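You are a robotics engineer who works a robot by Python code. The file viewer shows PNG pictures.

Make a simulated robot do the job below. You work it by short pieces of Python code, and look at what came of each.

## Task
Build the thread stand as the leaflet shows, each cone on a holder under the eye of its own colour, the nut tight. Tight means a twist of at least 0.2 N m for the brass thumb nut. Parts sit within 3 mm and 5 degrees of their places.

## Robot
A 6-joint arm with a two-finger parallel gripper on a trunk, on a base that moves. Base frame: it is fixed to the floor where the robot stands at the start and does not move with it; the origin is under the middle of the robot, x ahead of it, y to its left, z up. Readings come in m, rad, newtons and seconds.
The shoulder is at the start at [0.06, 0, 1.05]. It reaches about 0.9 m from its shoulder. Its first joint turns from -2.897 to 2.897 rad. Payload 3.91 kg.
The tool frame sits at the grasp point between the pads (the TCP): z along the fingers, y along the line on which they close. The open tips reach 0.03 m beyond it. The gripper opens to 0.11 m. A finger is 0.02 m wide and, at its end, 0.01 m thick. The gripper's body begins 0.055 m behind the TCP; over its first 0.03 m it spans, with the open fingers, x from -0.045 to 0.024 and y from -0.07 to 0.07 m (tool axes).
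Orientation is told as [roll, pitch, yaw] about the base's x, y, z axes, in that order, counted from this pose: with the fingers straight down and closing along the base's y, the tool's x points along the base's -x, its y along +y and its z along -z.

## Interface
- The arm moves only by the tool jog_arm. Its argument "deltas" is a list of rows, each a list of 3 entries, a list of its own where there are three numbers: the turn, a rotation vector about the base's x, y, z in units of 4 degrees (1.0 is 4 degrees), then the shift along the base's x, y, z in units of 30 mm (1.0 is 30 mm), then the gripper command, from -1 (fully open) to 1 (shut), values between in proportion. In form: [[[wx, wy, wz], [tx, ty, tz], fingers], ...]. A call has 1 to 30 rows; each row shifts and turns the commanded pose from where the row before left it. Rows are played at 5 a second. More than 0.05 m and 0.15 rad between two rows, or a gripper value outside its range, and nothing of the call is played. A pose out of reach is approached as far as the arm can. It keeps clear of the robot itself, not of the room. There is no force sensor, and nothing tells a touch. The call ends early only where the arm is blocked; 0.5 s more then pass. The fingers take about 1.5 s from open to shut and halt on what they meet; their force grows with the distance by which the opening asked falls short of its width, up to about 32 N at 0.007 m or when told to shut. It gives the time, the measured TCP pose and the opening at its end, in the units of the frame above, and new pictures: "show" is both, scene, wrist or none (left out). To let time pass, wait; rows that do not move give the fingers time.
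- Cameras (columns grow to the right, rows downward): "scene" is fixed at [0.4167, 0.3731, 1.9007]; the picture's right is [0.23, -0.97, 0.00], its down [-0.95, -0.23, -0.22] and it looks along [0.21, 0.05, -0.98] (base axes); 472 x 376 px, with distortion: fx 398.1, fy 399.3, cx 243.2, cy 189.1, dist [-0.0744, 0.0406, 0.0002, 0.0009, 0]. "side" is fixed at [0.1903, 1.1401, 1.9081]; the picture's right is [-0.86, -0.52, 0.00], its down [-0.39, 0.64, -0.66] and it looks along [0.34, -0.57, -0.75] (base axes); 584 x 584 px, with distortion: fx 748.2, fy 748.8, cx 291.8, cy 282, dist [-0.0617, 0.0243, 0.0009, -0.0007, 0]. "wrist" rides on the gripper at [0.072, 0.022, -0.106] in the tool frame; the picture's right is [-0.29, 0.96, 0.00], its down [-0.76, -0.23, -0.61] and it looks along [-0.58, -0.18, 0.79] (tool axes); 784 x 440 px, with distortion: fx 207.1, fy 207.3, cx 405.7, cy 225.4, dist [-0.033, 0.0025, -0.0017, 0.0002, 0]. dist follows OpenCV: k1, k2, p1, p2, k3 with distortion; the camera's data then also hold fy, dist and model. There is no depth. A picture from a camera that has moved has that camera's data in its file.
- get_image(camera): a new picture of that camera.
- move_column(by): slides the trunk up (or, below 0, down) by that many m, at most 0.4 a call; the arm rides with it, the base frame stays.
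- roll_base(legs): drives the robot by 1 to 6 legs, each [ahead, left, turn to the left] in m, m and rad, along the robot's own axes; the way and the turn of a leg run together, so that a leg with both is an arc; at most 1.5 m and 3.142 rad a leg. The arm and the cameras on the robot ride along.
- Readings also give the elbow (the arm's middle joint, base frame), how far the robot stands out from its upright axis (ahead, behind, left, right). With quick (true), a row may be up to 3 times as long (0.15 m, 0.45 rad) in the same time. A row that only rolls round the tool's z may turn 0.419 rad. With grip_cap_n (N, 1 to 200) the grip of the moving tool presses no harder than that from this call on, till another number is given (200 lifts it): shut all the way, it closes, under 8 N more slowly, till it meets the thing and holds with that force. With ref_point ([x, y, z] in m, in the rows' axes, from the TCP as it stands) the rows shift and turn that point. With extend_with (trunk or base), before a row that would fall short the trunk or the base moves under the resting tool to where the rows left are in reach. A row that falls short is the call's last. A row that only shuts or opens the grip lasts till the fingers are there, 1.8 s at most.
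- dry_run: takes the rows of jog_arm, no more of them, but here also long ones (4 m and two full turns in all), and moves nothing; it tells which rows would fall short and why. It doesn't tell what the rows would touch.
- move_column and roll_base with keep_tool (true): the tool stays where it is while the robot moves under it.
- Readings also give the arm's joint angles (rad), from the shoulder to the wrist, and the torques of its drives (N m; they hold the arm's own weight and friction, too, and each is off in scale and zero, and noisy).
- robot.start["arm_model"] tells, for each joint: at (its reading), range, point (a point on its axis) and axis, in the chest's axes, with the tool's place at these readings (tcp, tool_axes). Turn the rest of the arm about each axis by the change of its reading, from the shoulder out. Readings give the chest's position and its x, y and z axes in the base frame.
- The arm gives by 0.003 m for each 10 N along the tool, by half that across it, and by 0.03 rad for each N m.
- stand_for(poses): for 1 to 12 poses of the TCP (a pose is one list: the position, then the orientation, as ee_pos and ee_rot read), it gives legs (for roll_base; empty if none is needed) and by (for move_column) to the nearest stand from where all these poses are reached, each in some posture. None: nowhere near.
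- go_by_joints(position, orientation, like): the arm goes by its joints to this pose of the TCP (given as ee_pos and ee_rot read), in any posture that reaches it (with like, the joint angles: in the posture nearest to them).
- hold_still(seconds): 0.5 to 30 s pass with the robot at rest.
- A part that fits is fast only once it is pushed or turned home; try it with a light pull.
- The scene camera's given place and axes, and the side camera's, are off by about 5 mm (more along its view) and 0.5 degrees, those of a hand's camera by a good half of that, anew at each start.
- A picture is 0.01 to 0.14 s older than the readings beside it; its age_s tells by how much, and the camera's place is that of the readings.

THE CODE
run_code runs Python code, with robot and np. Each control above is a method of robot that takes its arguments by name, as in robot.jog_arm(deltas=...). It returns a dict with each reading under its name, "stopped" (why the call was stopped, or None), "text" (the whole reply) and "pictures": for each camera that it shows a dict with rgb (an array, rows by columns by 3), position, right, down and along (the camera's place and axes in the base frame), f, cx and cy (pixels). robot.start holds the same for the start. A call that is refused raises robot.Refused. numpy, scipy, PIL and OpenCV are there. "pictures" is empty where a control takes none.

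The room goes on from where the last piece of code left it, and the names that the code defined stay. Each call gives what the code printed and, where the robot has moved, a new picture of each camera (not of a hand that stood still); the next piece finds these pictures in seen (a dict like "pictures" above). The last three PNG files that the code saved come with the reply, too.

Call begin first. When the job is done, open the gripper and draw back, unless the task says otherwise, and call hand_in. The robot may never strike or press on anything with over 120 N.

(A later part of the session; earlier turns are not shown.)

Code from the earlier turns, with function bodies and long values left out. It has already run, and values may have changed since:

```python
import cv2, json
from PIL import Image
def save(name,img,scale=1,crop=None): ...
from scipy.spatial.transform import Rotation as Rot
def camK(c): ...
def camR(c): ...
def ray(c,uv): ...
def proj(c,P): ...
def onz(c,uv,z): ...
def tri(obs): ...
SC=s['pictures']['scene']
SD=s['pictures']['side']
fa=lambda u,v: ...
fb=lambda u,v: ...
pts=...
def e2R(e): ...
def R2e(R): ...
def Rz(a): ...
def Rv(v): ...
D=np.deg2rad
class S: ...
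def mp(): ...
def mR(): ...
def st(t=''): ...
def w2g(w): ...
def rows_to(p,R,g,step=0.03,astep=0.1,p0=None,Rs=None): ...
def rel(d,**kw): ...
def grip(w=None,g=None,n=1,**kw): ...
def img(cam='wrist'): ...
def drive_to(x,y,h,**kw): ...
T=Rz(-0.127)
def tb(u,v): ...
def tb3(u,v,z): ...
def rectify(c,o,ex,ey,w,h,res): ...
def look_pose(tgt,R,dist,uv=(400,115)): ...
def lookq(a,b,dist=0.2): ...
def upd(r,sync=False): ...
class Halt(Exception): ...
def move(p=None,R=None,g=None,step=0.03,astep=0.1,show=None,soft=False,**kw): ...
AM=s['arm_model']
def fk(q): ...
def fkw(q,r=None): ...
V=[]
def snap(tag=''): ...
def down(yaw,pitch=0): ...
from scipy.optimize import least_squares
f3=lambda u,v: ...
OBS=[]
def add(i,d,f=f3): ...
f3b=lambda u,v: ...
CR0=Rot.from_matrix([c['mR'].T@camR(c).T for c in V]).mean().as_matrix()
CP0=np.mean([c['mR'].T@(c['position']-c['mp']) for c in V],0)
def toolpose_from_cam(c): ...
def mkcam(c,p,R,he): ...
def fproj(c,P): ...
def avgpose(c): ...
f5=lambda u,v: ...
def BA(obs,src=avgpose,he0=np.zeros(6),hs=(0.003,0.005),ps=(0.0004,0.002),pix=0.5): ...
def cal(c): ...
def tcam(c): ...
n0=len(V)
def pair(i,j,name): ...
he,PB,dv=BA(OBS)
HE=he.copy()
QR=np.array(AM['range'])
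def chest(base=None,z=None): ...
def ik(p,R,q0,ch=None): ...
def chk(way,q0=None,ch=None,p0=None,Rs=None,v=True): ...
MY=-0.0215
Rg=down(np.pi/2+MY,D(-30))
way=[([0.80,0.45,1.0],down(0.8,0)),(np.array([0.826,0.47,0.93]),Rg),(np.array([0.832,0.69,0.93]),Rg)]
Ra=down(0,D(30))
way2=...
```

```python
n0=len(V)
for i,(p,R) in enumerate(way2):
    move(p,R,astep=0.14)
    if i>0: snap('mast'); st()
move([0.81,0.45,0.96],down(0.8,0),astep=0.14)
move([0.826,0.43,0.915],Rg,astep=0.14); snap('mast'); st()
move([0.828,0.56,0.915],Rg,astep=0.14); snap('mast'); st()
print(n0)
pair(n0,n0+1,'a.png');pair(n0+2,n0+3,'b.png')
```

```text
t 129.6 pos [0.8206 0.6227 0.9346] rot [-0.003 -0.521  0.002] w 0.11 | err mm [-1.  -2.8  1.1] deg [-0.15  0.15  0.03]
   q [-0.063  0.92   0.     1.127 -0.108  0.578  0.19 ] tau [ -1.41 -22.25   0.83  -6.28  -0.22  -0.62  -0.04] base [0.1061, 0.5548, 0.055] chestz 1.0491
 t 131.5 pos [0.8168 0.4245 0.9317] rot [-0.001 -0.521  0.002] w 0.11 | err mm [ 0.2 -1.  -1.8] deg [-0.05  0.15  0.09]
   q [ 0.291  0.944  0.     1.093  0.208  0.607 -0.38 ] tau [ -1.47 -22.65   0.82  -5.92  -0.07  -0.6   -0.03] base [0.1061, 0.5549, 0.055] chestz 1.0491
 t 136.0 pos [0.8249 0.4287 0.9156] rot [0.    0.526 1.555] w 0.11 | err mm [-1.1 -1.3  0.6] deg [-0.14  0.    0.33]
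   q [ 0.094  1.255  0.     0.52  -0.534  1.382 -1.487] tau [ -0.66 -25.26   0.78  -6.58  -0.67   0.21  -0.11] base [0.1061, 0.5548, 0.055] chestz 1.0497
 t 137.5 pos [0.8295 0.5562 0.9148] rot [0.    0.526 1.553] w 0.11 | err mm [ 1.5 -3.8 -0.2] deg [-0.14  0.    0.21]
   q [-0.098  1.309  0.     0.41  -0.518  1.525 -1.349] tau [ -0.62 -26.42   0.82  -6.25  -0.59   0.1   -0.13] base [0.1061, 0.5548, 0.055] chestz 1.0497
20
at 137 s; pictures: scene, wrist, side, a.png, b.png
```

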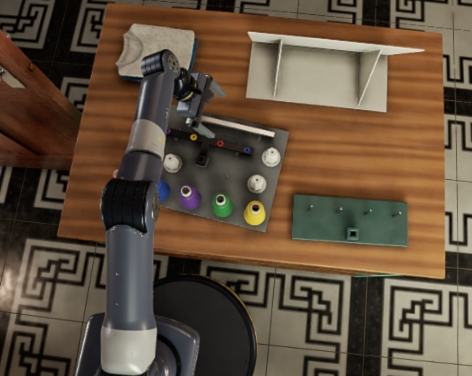

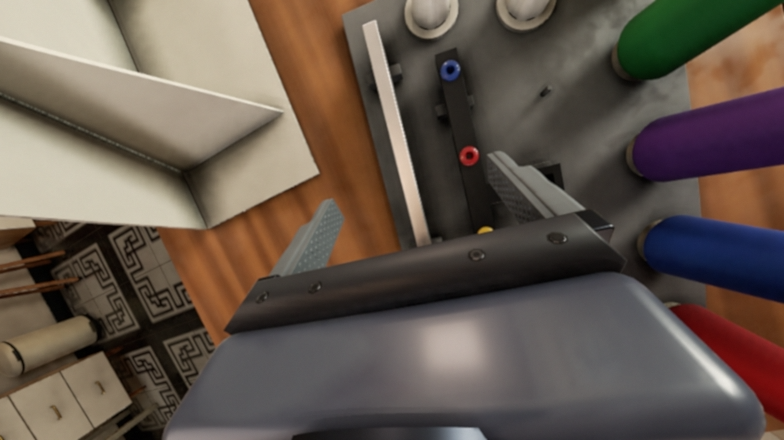

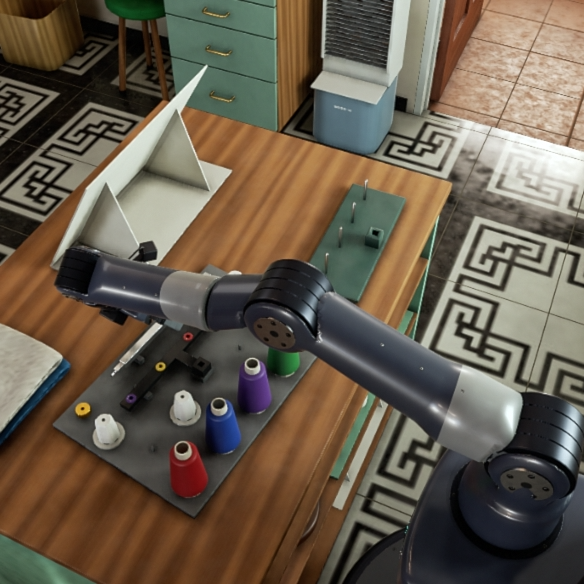

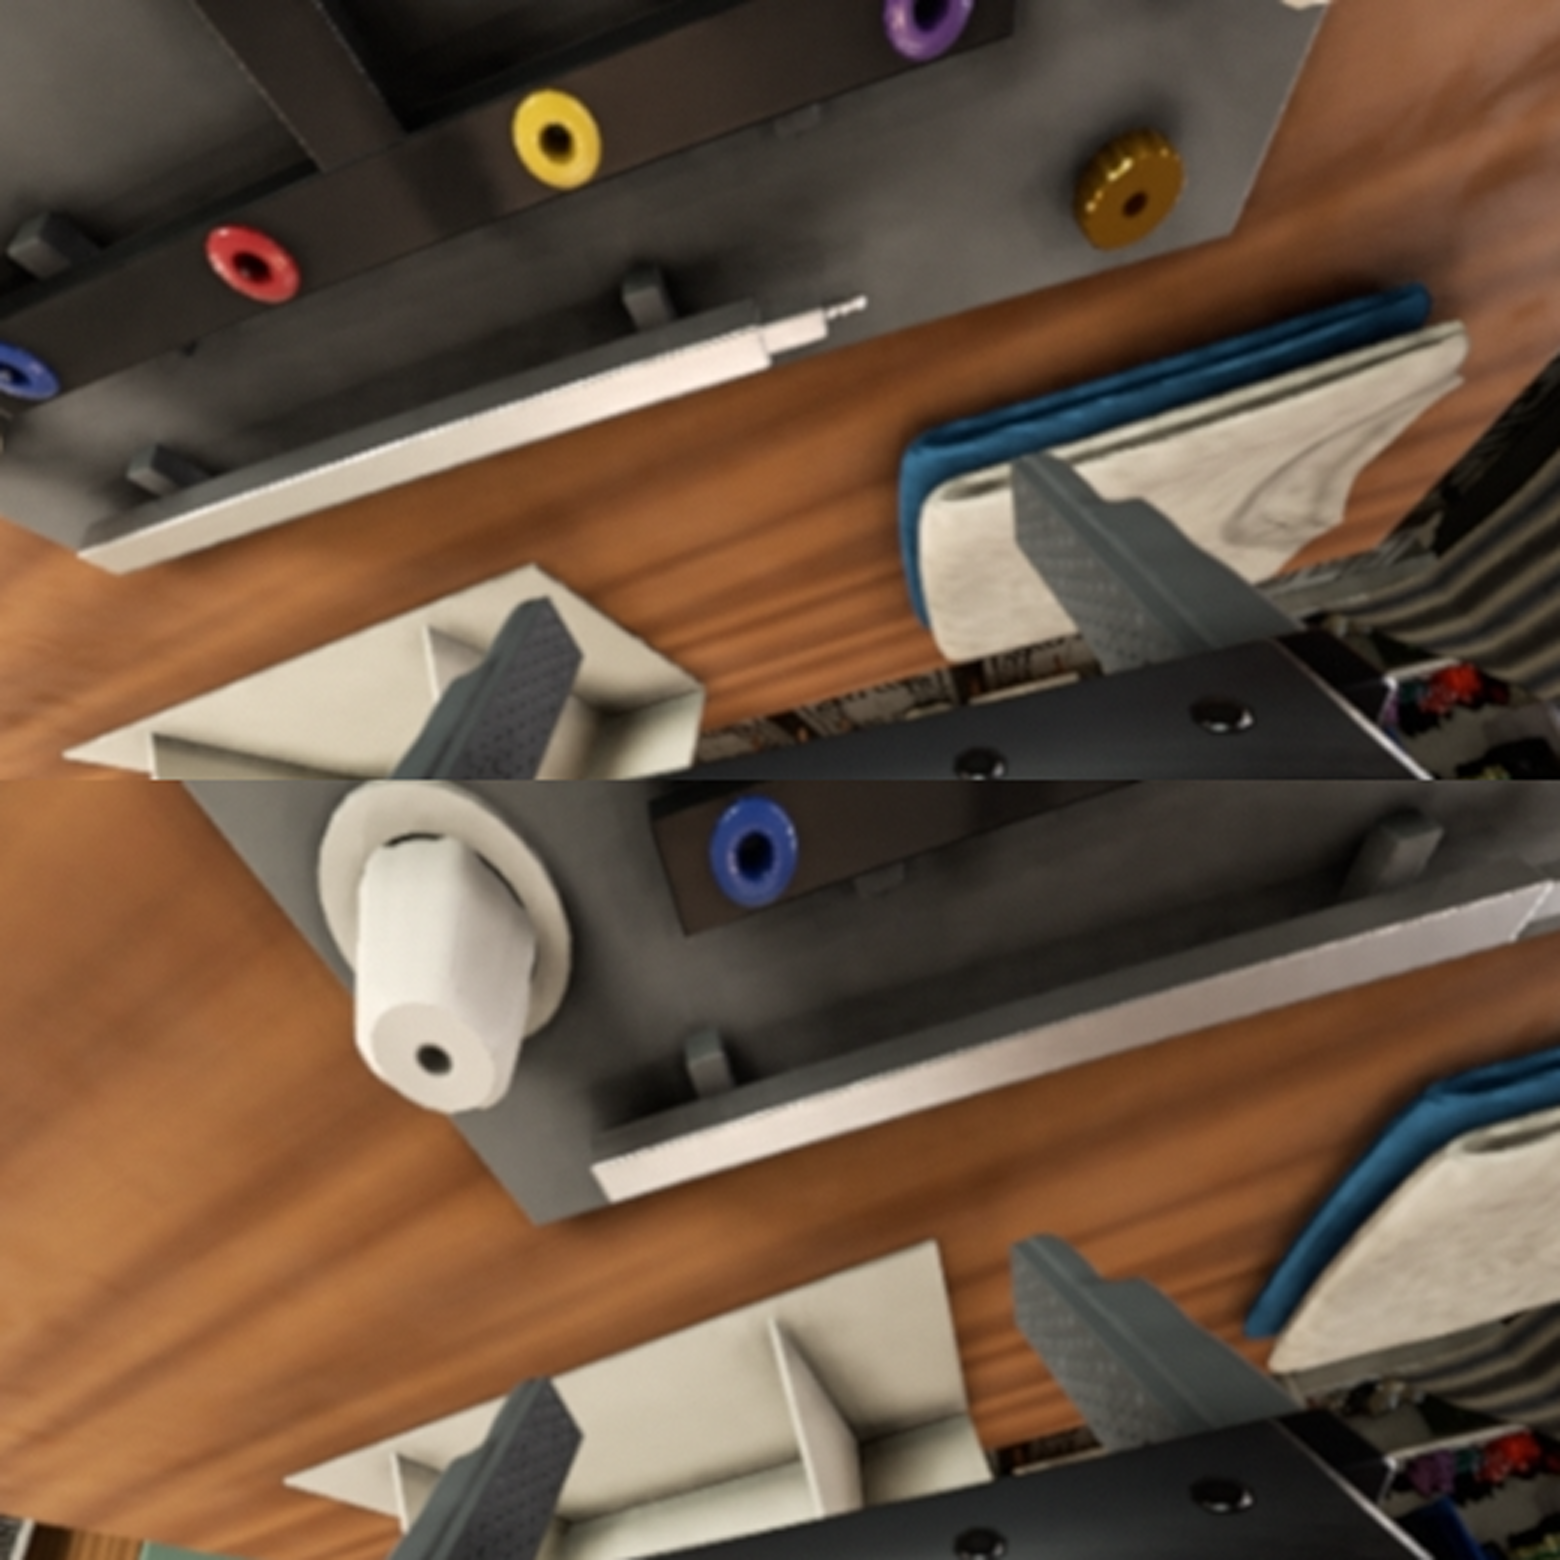

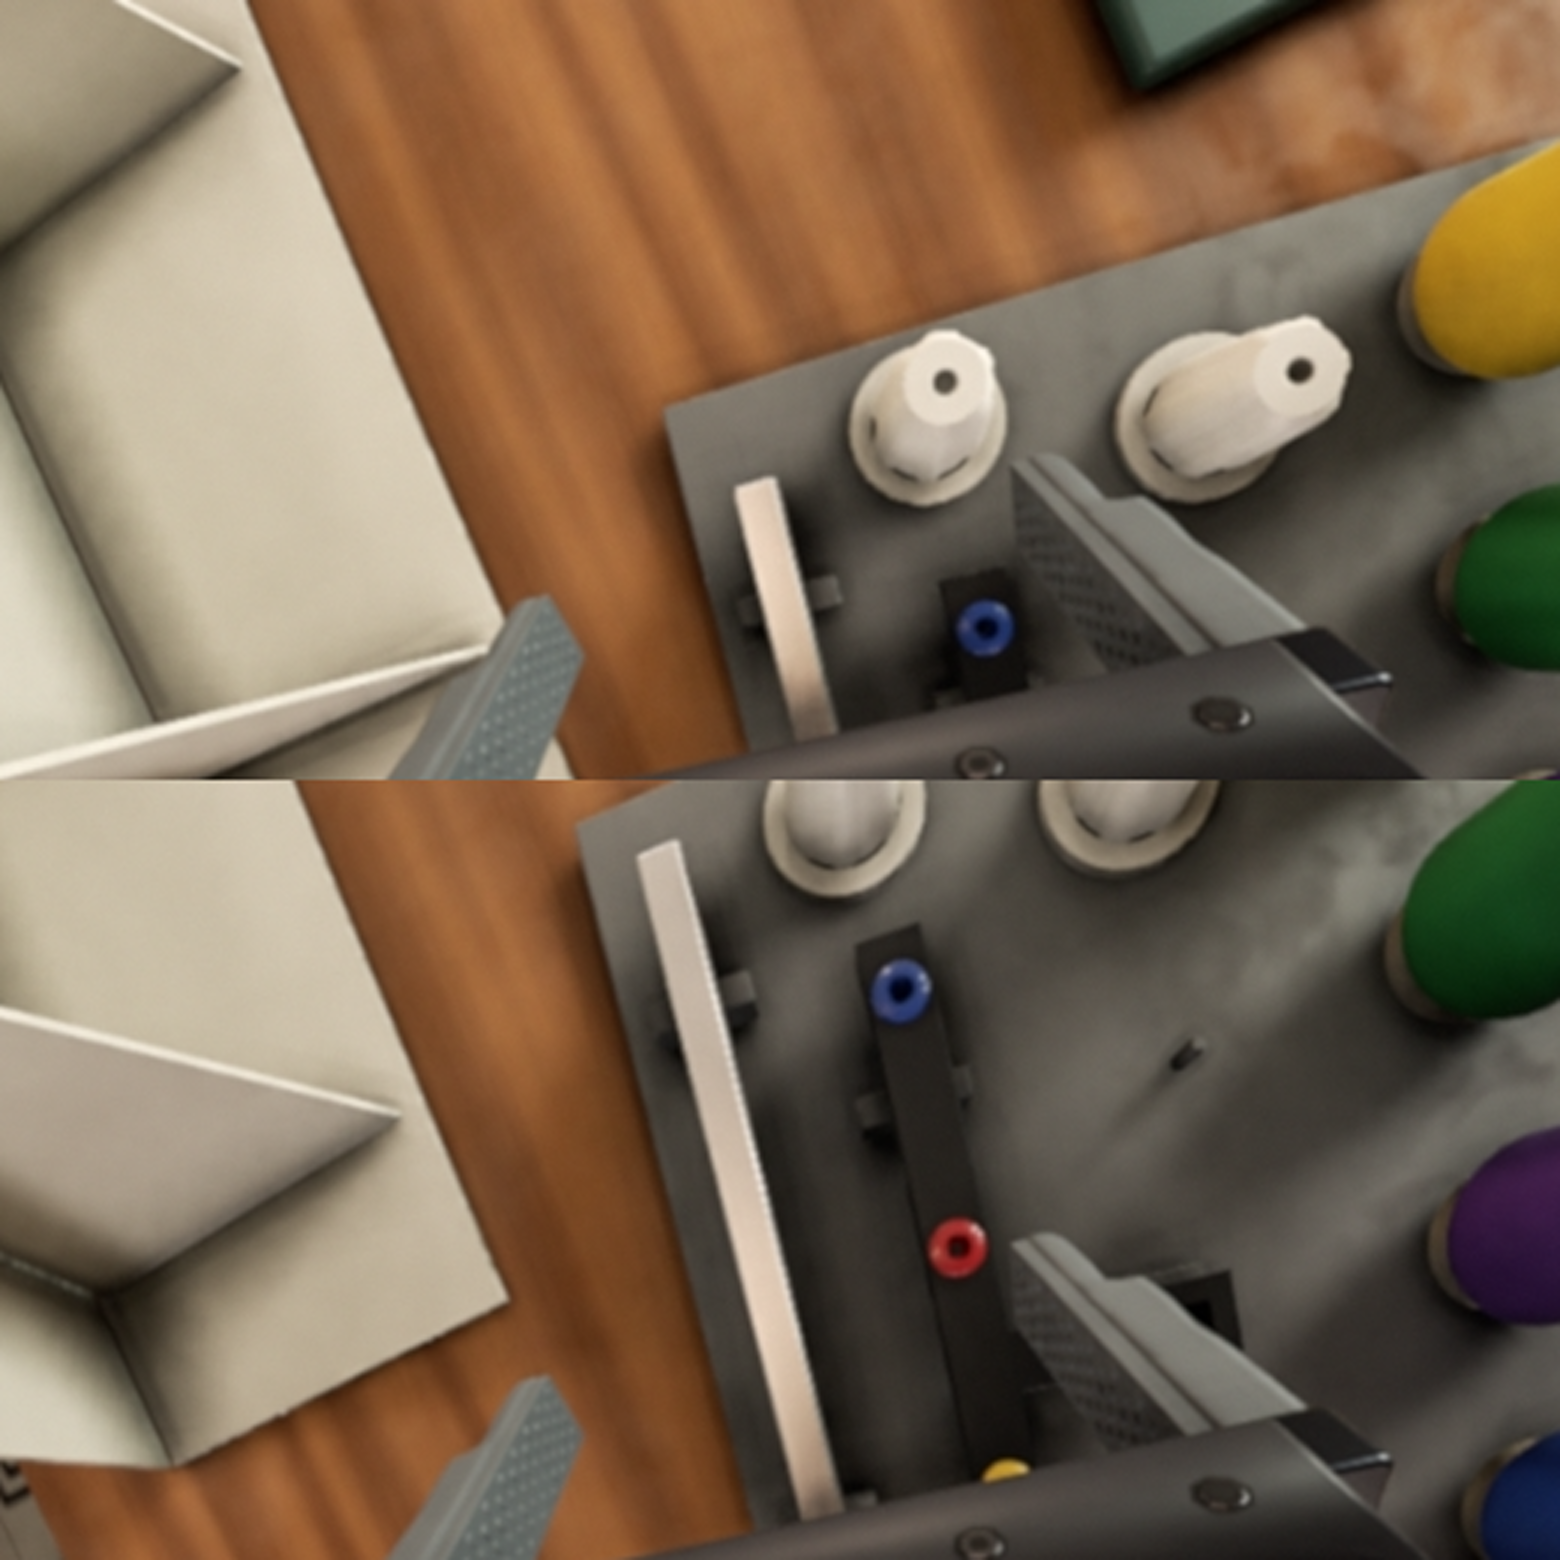

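```python
add(20,dict(eR=(253,264),eY=(556,139),nut=(1135,203),mFN=(77,554),mFF=(120,574),mSN=(760,331),mSF=(771,366),mT=(866,301)))
add(21,dict(eB=(754,852),h4=(432,1058),mFN=(590,1166),mFF=(611,1202),mSN=(1548,882),mSF=(1514,940),matFR=(537,1224)),f3b)
add(22,dict(h4=(945,381),h3=(1300,369),eB=(986,627),mFF=(734,487),mFN=(775,476),matFR=(664,409)))
add(23,dict(eB=(901,990),eR=(958,1247),mFF=(637,855),mFN=(678,839),matFR=(576,825)),f3b)
he,PB,dv=BA(OBS)
HE=he.copy(); CAMp=CP0+HE[:3]; CAMR=Rv(HE[3:])@CR0
for k,v in PB.items(): print(k,v)
def calv(i):
    p,R=avgpose(V[i]); return mkcam(V[i],p+dv[i][:3],Rv(dv[i][3:])@R,HE)
def onplane(c,uv,o,n):
    a,d=ray(c,uv); return a+d*((o-a)@n)/(d@n)
nx=np.array([np.cos(MY),np.sin(MY),0])
print('bottom',onplane(calv(20),f3(752,301),PB['mSN'],nx),onplane(calv(21),f3b(592,1135),PB['mFN'],nx))
for uv in [(824,309),(829,338),(763,322),(771,354)]: print(onz(calv(20),f3(*uv),PB['mSN'][2]-0.002))
```

```text
cost 114.3 rms px 0.39721032036718606 he [-4.3123 -3.3458  1.527   0.5572 -1.8276 -2.3584] fp [ 9.5106 29.2119  0.8447] sd [0.2754 0.1837 0.5642 0.9993 1.3498 0.9565 0.0813 0.5631 0.1167] dv rms [0.2362 0.166  0.276  0.8    0.6869 0.8338] fres 0.5643787259498936
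FL [0.6777 0.2928 0.8133]
FR [ 0.7264 -0.0209  0.8122]
NL [0.5587 0.2739 0.8135]
NR [ 0.6059 -0.0379  0.8136]
blue [0.6036 0.658  0.9249]
eB [0.7703 0.4465 0.8328]
eP [0.7754 0.681  0.8327]
eR [0.772  0.5246 0.8329]
eY [0.7736 0.6027 0.8328]
green [0.5992 0.4772 0.9237]
h1 [0.7724 0.7474 0.8599]
h2 [0.6907 0.6454 0.8602]
h3 [0.6853 0.3997 0.8595]
h4 [0.7703 0.3759 0.8593]
hub [0.7125 0.565  0.8405]
mFF [0.8367 0.3816 0.8358]
mFN [0.8233 0.3821 0.8351]
mSF [0.8417 0.6317 0.8362]
mSN [0.83   0.6319 0.834 ]
mT [0.8358 0.662  0.8307]
matFL [0.8676 0.7811 0.8102]
matFR [0.8584 0.3422 0.8093]
matNR [0.5594 0.3484 0.8078]
nut [0.8359 0.737  0.8252]
p1 [0.6443 0.2452 0.8687]
p2 [0.656  0.1681 0.8692]
p3 [0.6675 0.0912 0.8693]
p4 [0.6792 0.014  0.869 ]
purple [0.6017 0.5675 0.9243]
sFL [0.6146 0.1371 0.8416]
sFR [0.6186 0.1085 0.8423]
sNL [0.5868 0.1324 0.8422]
sNR [0.5909 0.1044 0.8426]
yellow [0.5977 0.3876 0.9248]
bottom [0.83   0.6311 0.8227] [0.8233 0.3831 0.8225]
[0.8326 0.6502 0.832 ]
[0.8422 0.6501 0.832 ]
[0.8304 0.633  0.832 ]
[0.8413 0.6325 0.832 ]
at 137 s; pictures: none, as the robot has not moved
```

```python
def meas(tag='m'):
    c=snap(tag); p,R=avgpose(c); return p,R,c
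def rerr(R,Rm): return Rot.from_matrix(R@Rm.T).as_rotvec()
def servo(p,R,tol=0.0006,atol=0.004,n=3,step=0.03,first=True,v=True,mask=(1,1,1)):
    p=np.array(p,float)
    if first: move(p,R,step=step,astep=0.12)
    for k in range(n+1):
        pm,Rm,c=meas(); e=(p-pm)*np.array(mask); w=rerr(R,Rm)
        if v: print('  servo',k,np.round(e*1000,2),np.round(np.rad2deg(w),2))
        if (np.linalg.norm(e)<tol and np.linalg.norm(w)<atol) or k==n: break
        if np.linalg.norm(w)<atol: w=w*0
        move(S.p+e*0.85,Rv(w*0.8)@S.R)
    return pm,Rm,c
MY=-0.0232
mdir=np.array([-np.sin(MY),np.cos(MY),0]); mfoot=np.array([0.830,0.382,0.829])
Rg=down(np.pi/2+MY,D(-30))
pg=mfoot+mdir*0.125-Rg[:,2]*0.016
print(pg)
move(pg+np.array([0,0,0.07]),Rg,g=w2g(0.04)); grip(0.04)
pm,Rm,c=servo(pg+np.array([0,0,0.03]),Rg); st()
def overlay(c,segs,name='a.png',crop=(150,0,670,260),k=3,cc=None):
    cc=cal(c) if cc is None else cc
    x0,y0,x1,y1=crop; im=cv2.resize(c['rgb'][y0:y1,x0:x1],None,fx=k,fy=k,interpolation=cv2.INTER_CUBIC)
    for sg in segs:
        sg=np.atleast_2d(np.array(sg,float))
        if len(sg)>1: sg=np.vstack([np.linspace(sg[i],sg[i+1],8) for i in range(len(sg)-1)])
        ok=(sg-cc['position'])@cc['along']>0.01
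        if not ok.any(): continue
        uv=(fproj(cc,sg[ok])-[x0,y0]+0.5)*k-0.5
        if len(sg)==1: cv2.circle(im,tuple(np.round(uv[0]*16).astype(int).tolist()),40,(0,255,255),1,cv2.LINE_AA,4)
        else: cv2.polylines(im,[np.round(uv*16).astype(np.int32)],False,(0,255,255),1,cv2.LINE_AA,4)
    if name: Image.fromarray(im).save(name)
    return im
def box(o,ex,ey,ez,hx,hy,z0,z1):
    cs=[(hx,hy),(hx,-hy),(-hx,-hy),(-hx,hy),(hx,hy)]
    a=[o+ex*x+ey*y+ez*z0 for x,y in cs]; b=[o+ex*x+ey*y+ez*z1 for x,y in cs]
    return [a,b]+[[a[i],b[i]] for i in range(4)]
Z=np.array([0,0,1.])
overlay(c,box(mfoot,np.cross(mdir,Z),Z,mdir,0.006,0.006,0,0.25));
```

```text
[0.8331 0.515  0.8429]
  servo 0 [ 1.36  2.31 -0.35] [ 0.09  0.01 -0.21]
  servo 1 [-1.16  0.26  1.71] [ 0.12 -0.01 -0.2 ]
  servo 2 [ 0.27  0.85 -0.05] [0.05 0.01 0.29]
  servo 3 [ 0.18  0.87 -0.05] [0.05 0.   0.29]
 t 141.2 pos [0.8337 0.5142 0.8734] rot [-0.001  0.525  1.542] w 0.0403 | err mm [ 0.2 -3.7 -0.6] deg [-0.29 -0.06 -0.19]
   q [-0.035  1.363  0.     0.426 -0.525  1.438 -1.36 ] tau [ -1.46 -26.67   0.83  -6.5   -0.65   0.3   -0.04] base [0.1061, 0.5548, 0.055] chestz 1.0497
at 141 s; pictures: scene, wrist, side, a.png
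```

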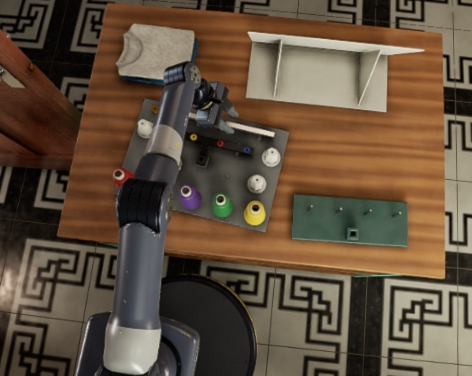

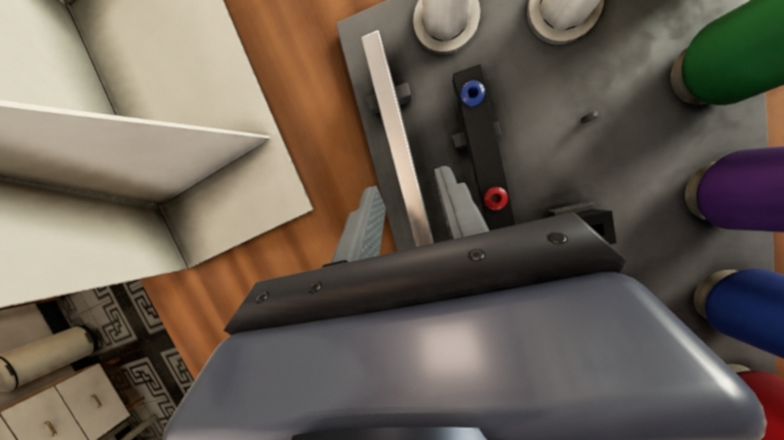

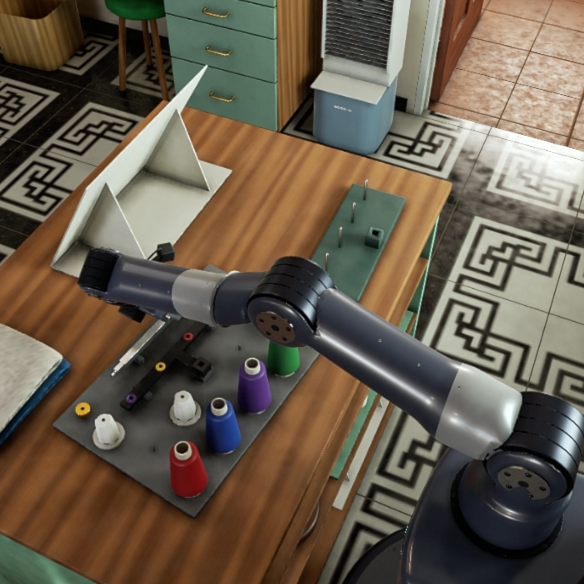

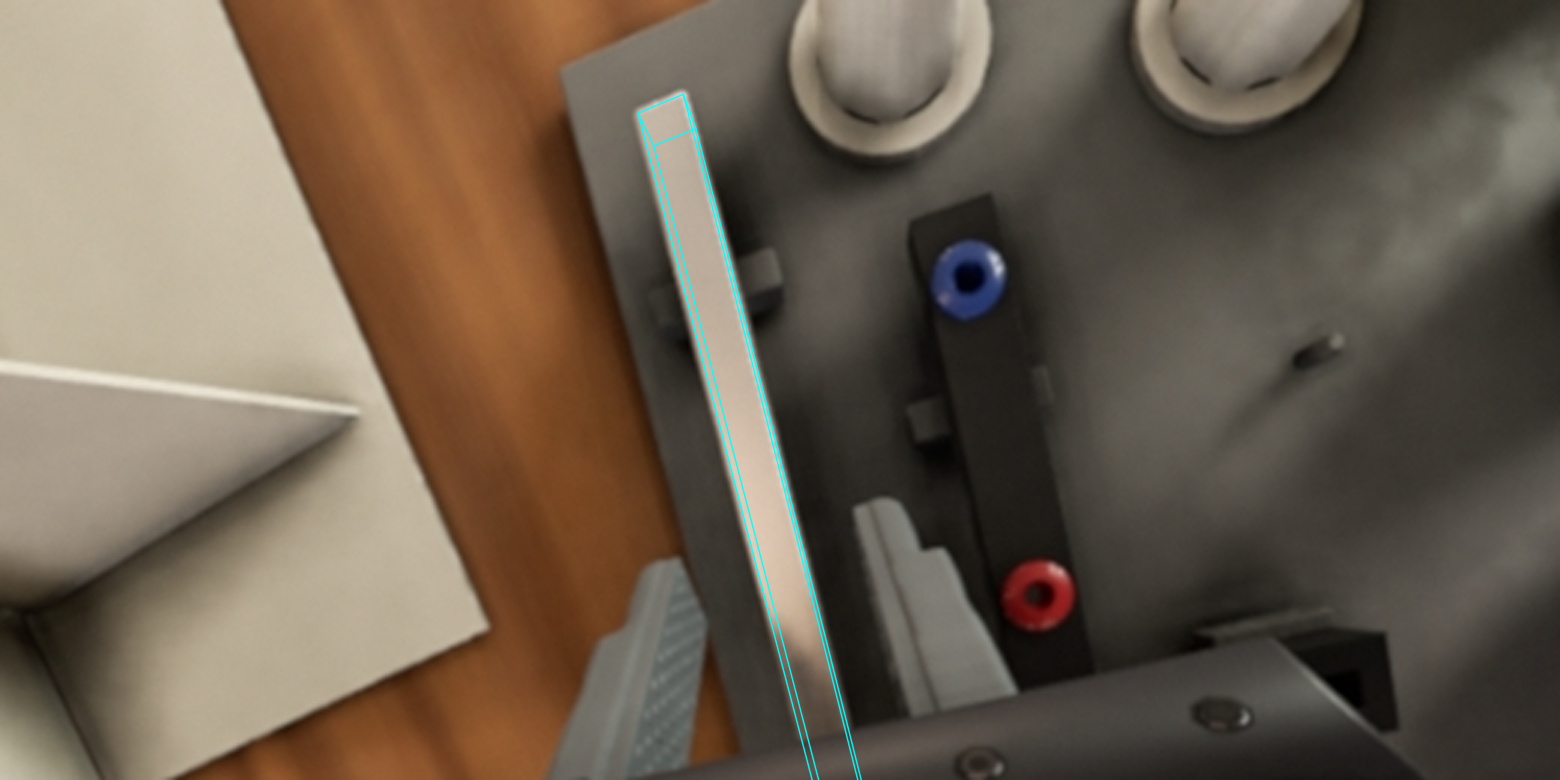

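```python
rel([0,0,-0.03],step=0.01)
pm,Rm,c=servo(pg,Rg,first=False,tol=0.001,atol=0.008,n=1); st()
pre=(pm,Rm)
grip(g=1,grip_cap_n=200); st()
pm,Rm,c=meas(); print(pm,R2e(Rm))
overlay(c,box(mfoot,np.cross(mdir,Z),Z,mdir,0.006,0.006,0,0.25),'a.png')
# mast in the tool frame
Mf=Rm.T@(mfoot-pm); Md=Rm.T@mdir; print(Mf,Md)
rel([0,0,0.02],step=0.007); st()
pm,Rm,c=meas()
Mf0=Mf*[1,0,1]; Md0=Md*[1,0,1]; Md0/=np.linalg.norm(Md0); Y=np.array([0,1.,0])
overlay(c,box(Mf0,Y,np.cross(Md0,Y),Md0,0.006,0.006,0,0.25),'b.png',cc=tcam(c));
```

```text
servo 0 [-0.31 -2.66 -1.14] [0.07 0.   0.25]
  servo 1 [-0.8   1.46 -0.34] [ 0.05 -0.    0.28]
 t 142.7 pos [0.8346 0.5126 0.8434] rot [-0.001  0.525  1.542] w 0.0403 | err mm [ 1.4 -3.   0.4] deg [-0.29 -0.06 -0.19]
   q [-0.033  1.417  0.     0.407 -0.529  1.408 -1.344] tau [ -1.03 -26.8    0.86  -6.38  -0.67   0.12  -0.09] base [0.1061, 0.5548, 0.055] chestz 1.0496
 t 143.7 pos [0.8345 0.5129 0.8436] rot [0.    0.524 1.552] w 0.0135 | err mm [ 1.3 -2.7  0.6] deg [-0.23 -0.01  0.35]
   q [-0.033  1.414  0.     0.415 -0.531  1.401 -1.347] tau [ -1.05 -26.49   0.85  -6.23  -0.65   0.22  -0.08] base [0.1061, 0.5548, 0.055] chestz 1.0497
[0.8338 0.5138 0.8434] [0.0009 0.5244 1.5523]
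[0.1069 0.0012 0.0785] [-0.8656 -0.0043 -0.5007]
 t 144.7 pos [0.8328 0.5145 0.8647] rot [0.002 0.524 1.552] w 0.0135 | err mm [-0.4 -1.1  1.7] deg [-0.23  0.09  0.29]
   q [-0.035  1.377  0.     0.428 -0.527  1.421 -1.36 ] tau [ -1.07 -26.54   0.77  -6.66  -0.7    0.31  -0.13] base [0.1061, 0.5548, 0.055] chestz 1.0496
at 145 s; pictures: scene, wrist, side, a.png, b.png
```

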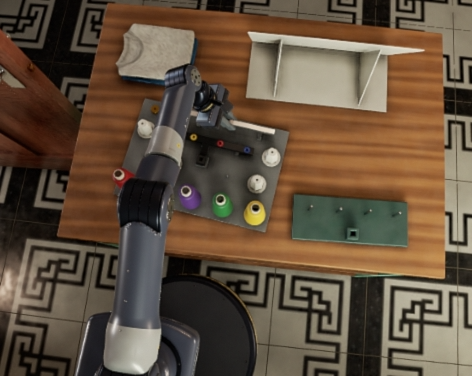

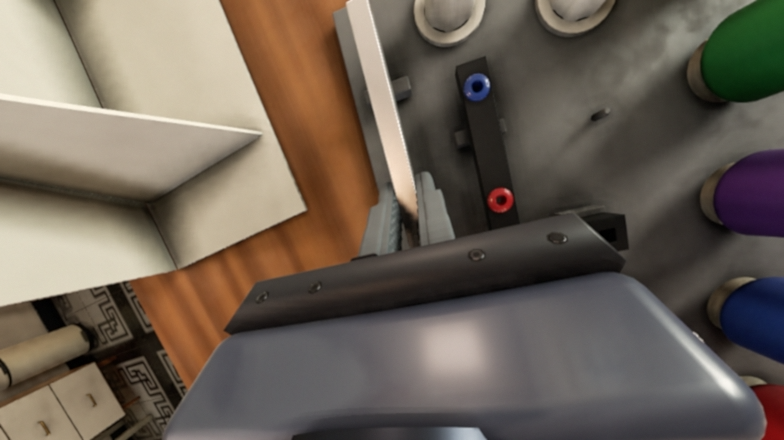

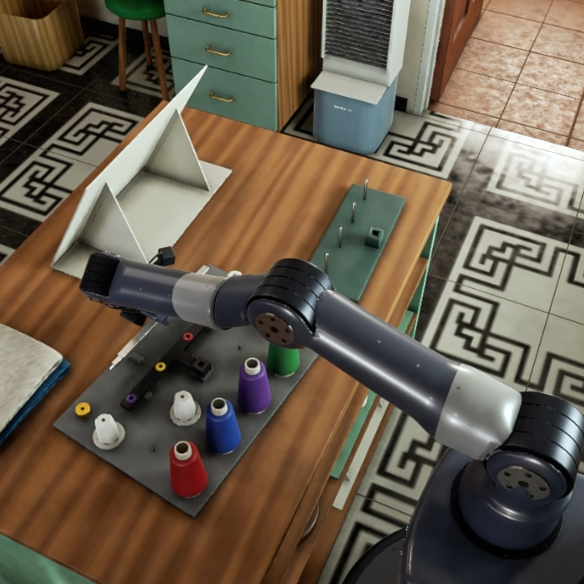

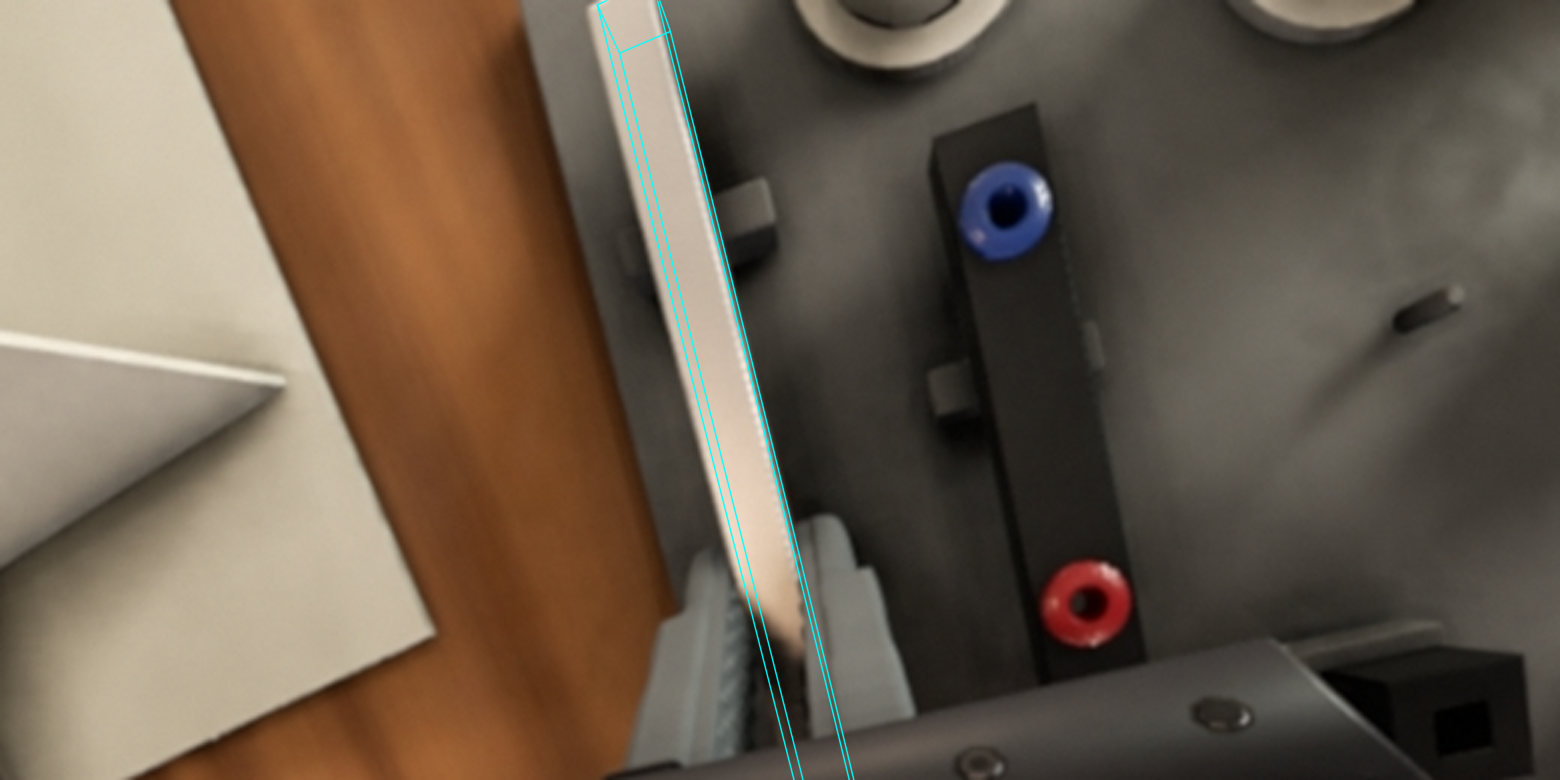

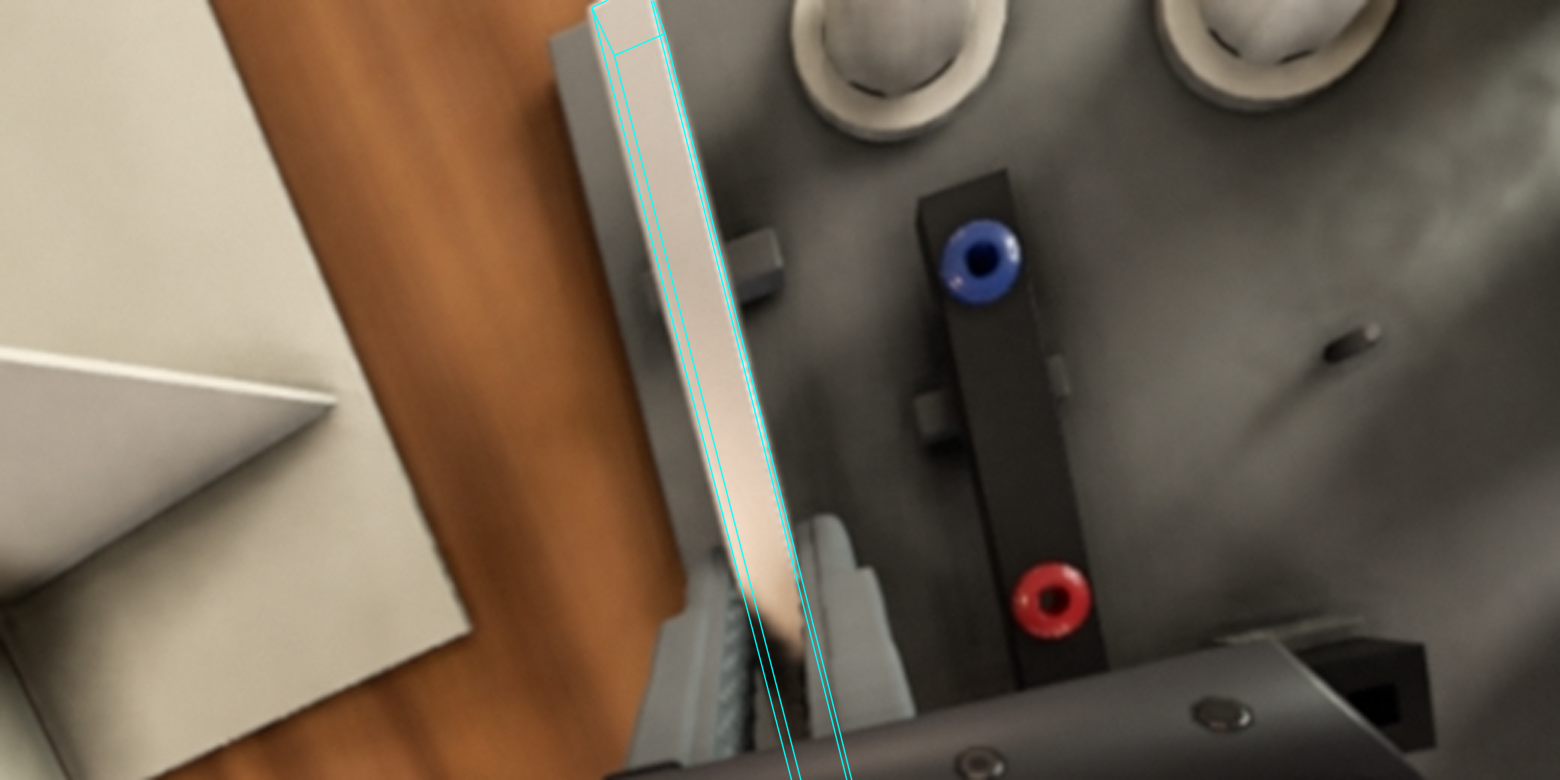

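```python
mp_={'nut':'nut','h1':'h1','h2':'h2','h3':'h3','h4':'h4','blue':'blue','purple':'purple','green':'green','yellow':'yellow','eyeP':'eP','eyeY':'eY','eyeR':'eR','eyeB':'eB','hub':'hub','pin1':'p1','pin2':'p2','pin3':'p3','pin4':'p4','baseFL':'FL','baseNL':'NL','baseNR':'NR','baseFR':'FR','mat FL':'matFL','mat FR':'matFR','mat NR':'matNR'}
def fixcam(c,x):
    d=dict(c); Rc=Rv(x[3:])@camR(c).T; d['position']=np.array(c['position'])+x[:3]; d['right'],d['down'],d['along']=Rc.T; return d
FX={}
for nm,c,f,j in [('scene',SC,fa,0),('side',SD,fb,1)]:
    Pw=np.array([PB[v] for k,v in mp_.items()]); uv=np.array([f(*pts[k][j]) for k in mp_])
    sol=least_squares(lambda x:np.concatenate([(fproj(fixcam(c,x),Pw)-uv).ravel()/0.3,x[:3]/0.007,x[3:]/0.009]),np.zeros(6),loss='soft_l1',x_scale=0.01)
    FX[nm]=sol.x; print(nm,sol.x,np.round(sol.fun[:-6].reshape(-1,2)*0.3,1).T)
def fimg(nm):
    c=img(nm); return fixcam(c,FX[nm])
BY=np.arctan2(-(PB['p1']-PB['p4'])[0],(PB['p1']-PB['p4'])[1]); print('base yaw',BY)
bu=np.array([np.cos(BY),np.sin(BY),0]); bv=np.array([-np.sin(BY),np.cos(BY),0])
sock=np.mean([PB[k] for k in ['sFL','sFR','sNL','sNR']],0); pc=np.mean([PB[k] for k in ['p1','p2','p3','p4']],0)
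print(sock,pc,(pc-sock)@bu,(pc-sock)@bv)
Mf0=Mf0+np.array([-0.5,0,0.866])*0.0007
Ri=down(BY,D(60)); print(Ri@Md0)
pi_=sock+Z*0.03-Ri@Mf0; print(pi_)
Rmid=down(0.9,D(15))
way=[([0.80,0.50,1.0],Rg),([0.66,0.40,1.12],Rg),([0.62,0.30,1.12],Rmid),([0.58,0.14,1.10],Ri),(pi_,Ri),(pi_-Z*0.06,Ri)]
print(chk(way))
```

```text
scene [ 0.0031 -0.0038 -0.0058  0.0085 -0.0061 -0.0089] [[-0.2  0.3 -0.   0.2  0.5 -0.7  0.1  0.1 -0.1  0.1 -0.   0.1  0.2 -0.6 -0.2  0.4  0.2  0.1  0.  -0.  -0.1 -0.2  0.  -0.2 -0.1]
 [-0.1  0.  -0.1 -0.3  0.1 -0.   0.2  0.3 -0.3 -0.1  0.1  0.1  0.   0.   0.1 -0.1  0.  -0.1  0.2 -0.4 -0.   0.2  0.  -0.3  0. ]]
side [-0.0078 -0.0056 -0.0099 -0.0053 -0.0026  0.0039] [[ 0.   0.2 -0.1 -0.   0.2 -0.3 -0.   0.4 -0.2  0.1  0.2  0.   0.2 -0.1  0.1  0.4 -0.1 -0.1 -0.2 -0.7 -0.1 -0.  -0.6  0.   0.6]
 [ 0.2 -0.1 -0.4 -0.2 -0.1  0.5  0.   0.4 -0.3  0.4  0.4  0.1  0.1 -0.3  0.1 -0.4 -0.1 -0.2  0.5 -0.8  1.   0.2 -1.3 -0.4  0.1]]
base yaw 0.14975620919500227
[0.6028 0.1206 0.8422] [0.6617 0.1296 0.8691] 0.059656332559268145 0.00010602533561849738
[-0.0008 -0.0001  1.    ]
[0.5877 0.1183 1.004 ]
  q [-0.02  1.09  0.    0.6  -0.52  1.52 -1.43] min|q5| 1.44 margin 0.45 err 0.0000
  q [ 0.17  0.57  0.    1.14 -0.53  1.41 -1.58] min|q5| 1.41 margin 0.53 err 0.0000
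  q [ 0.67  0.61  0.    1.02  0.26  1.51 -1.53] min|q5| 1.42 margin 0.50 err 0.0000
  q [ 1.13  0.67  0.    1.27  1.16  1.1  -1.75] min|q5| 1.10 margin 0.57 err 0.0000
  q [ 1.14  0.86  0.    1.26  1.25  1.04 -1.94] min|q5| 1.04 margin 0.93 err 0.0000
  q [ 1.14  0.97  0.    1.27  1.32  1.   -2.08] min|q5| 1.00 margin 0.92 err 0.0000
(np.True_, array([ 1.1387,  0.9711,  0.    ,  1.2743,  1.3171,  1.0047, -2.0802]))
at 145 s; pictures: none, as the robot has not moved
```

```python
for p,R in way[:5]: move(p,R,step=0.025,astep=0.08)
pm,Rm,c=servo(pi_,Ri,first=False); st()
def mastbox(pm,Rm): return box(pm+Rm@Mf0,Rm@Y,Rm@np.cross(Md0,Y),Rm@Md0,0.007,0.007,0,0.25)
sockbox=box(sock,bu,bv,Z,0.0145,0.0145,0,-0.029)
overlay(c,mastbox(pm,Rm)+sockbox,'a.png')
def fview(nm,ctr,segs,name,hw=45,hh=None,k=8):
    c=fimg(nm); u,v=fproj(c,ctr)[0]; hh=hw if hh is None else hh
    Hh,W=c['rgb'].shape[:2]
    crop=(int(max(0,u-hw)),int(max(0,v-hh)),int(min(W,u+hw)),int(min(Hh,v+hh)))
    a=overlay(c,segs,None,crop,k,cc=c); b=overlay(c,[],None,crop,k,cc=c)
    Image.fromarray(np.hstack([b,a])).save(name); return c
fview('side',sock+Z*0.15,mastbox(pm,Rm)+sockbox,'b.png',45,90,7)
fview('scene',sock+Z*0.15,mastbox(pm,Rm)+sockbox,'c.png',45,45,8);
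```

```text
servo 0 [ 2.84  2.51 -0.06] [ 0.27 -0.28 -0.16]
  servo 1 [-1.97 -0.09 -0.15] [0.27 0.11 0.07]
  servo 2 [-0.63 -0.89 -0.42] [-0.4   0.04 -0.04]
  servo 3 [ 0.42 -0.25 -0.  ] [ 0.13  0.1  -0.08]
 t 158.6 pos [0.5879 0.1188 1.0037] rot [-0.003 -1.049  0.154] w 0.0135 | err mm [ 0.  -0.9  0.2] deg [-0.18 -0.01  0.2 ]
   q [ 1.138  0.862  0.     1.267  1.251  1.038 -1.953] tau [ -0.74 -20.65   0.84  -5.57   0.88   0.47  -0.09] base [0.1061, 0.5548, 0.055] chestz 1.0503
at 159 s; pictures: scene, wrist, side, a.png, b.png, c.png
```

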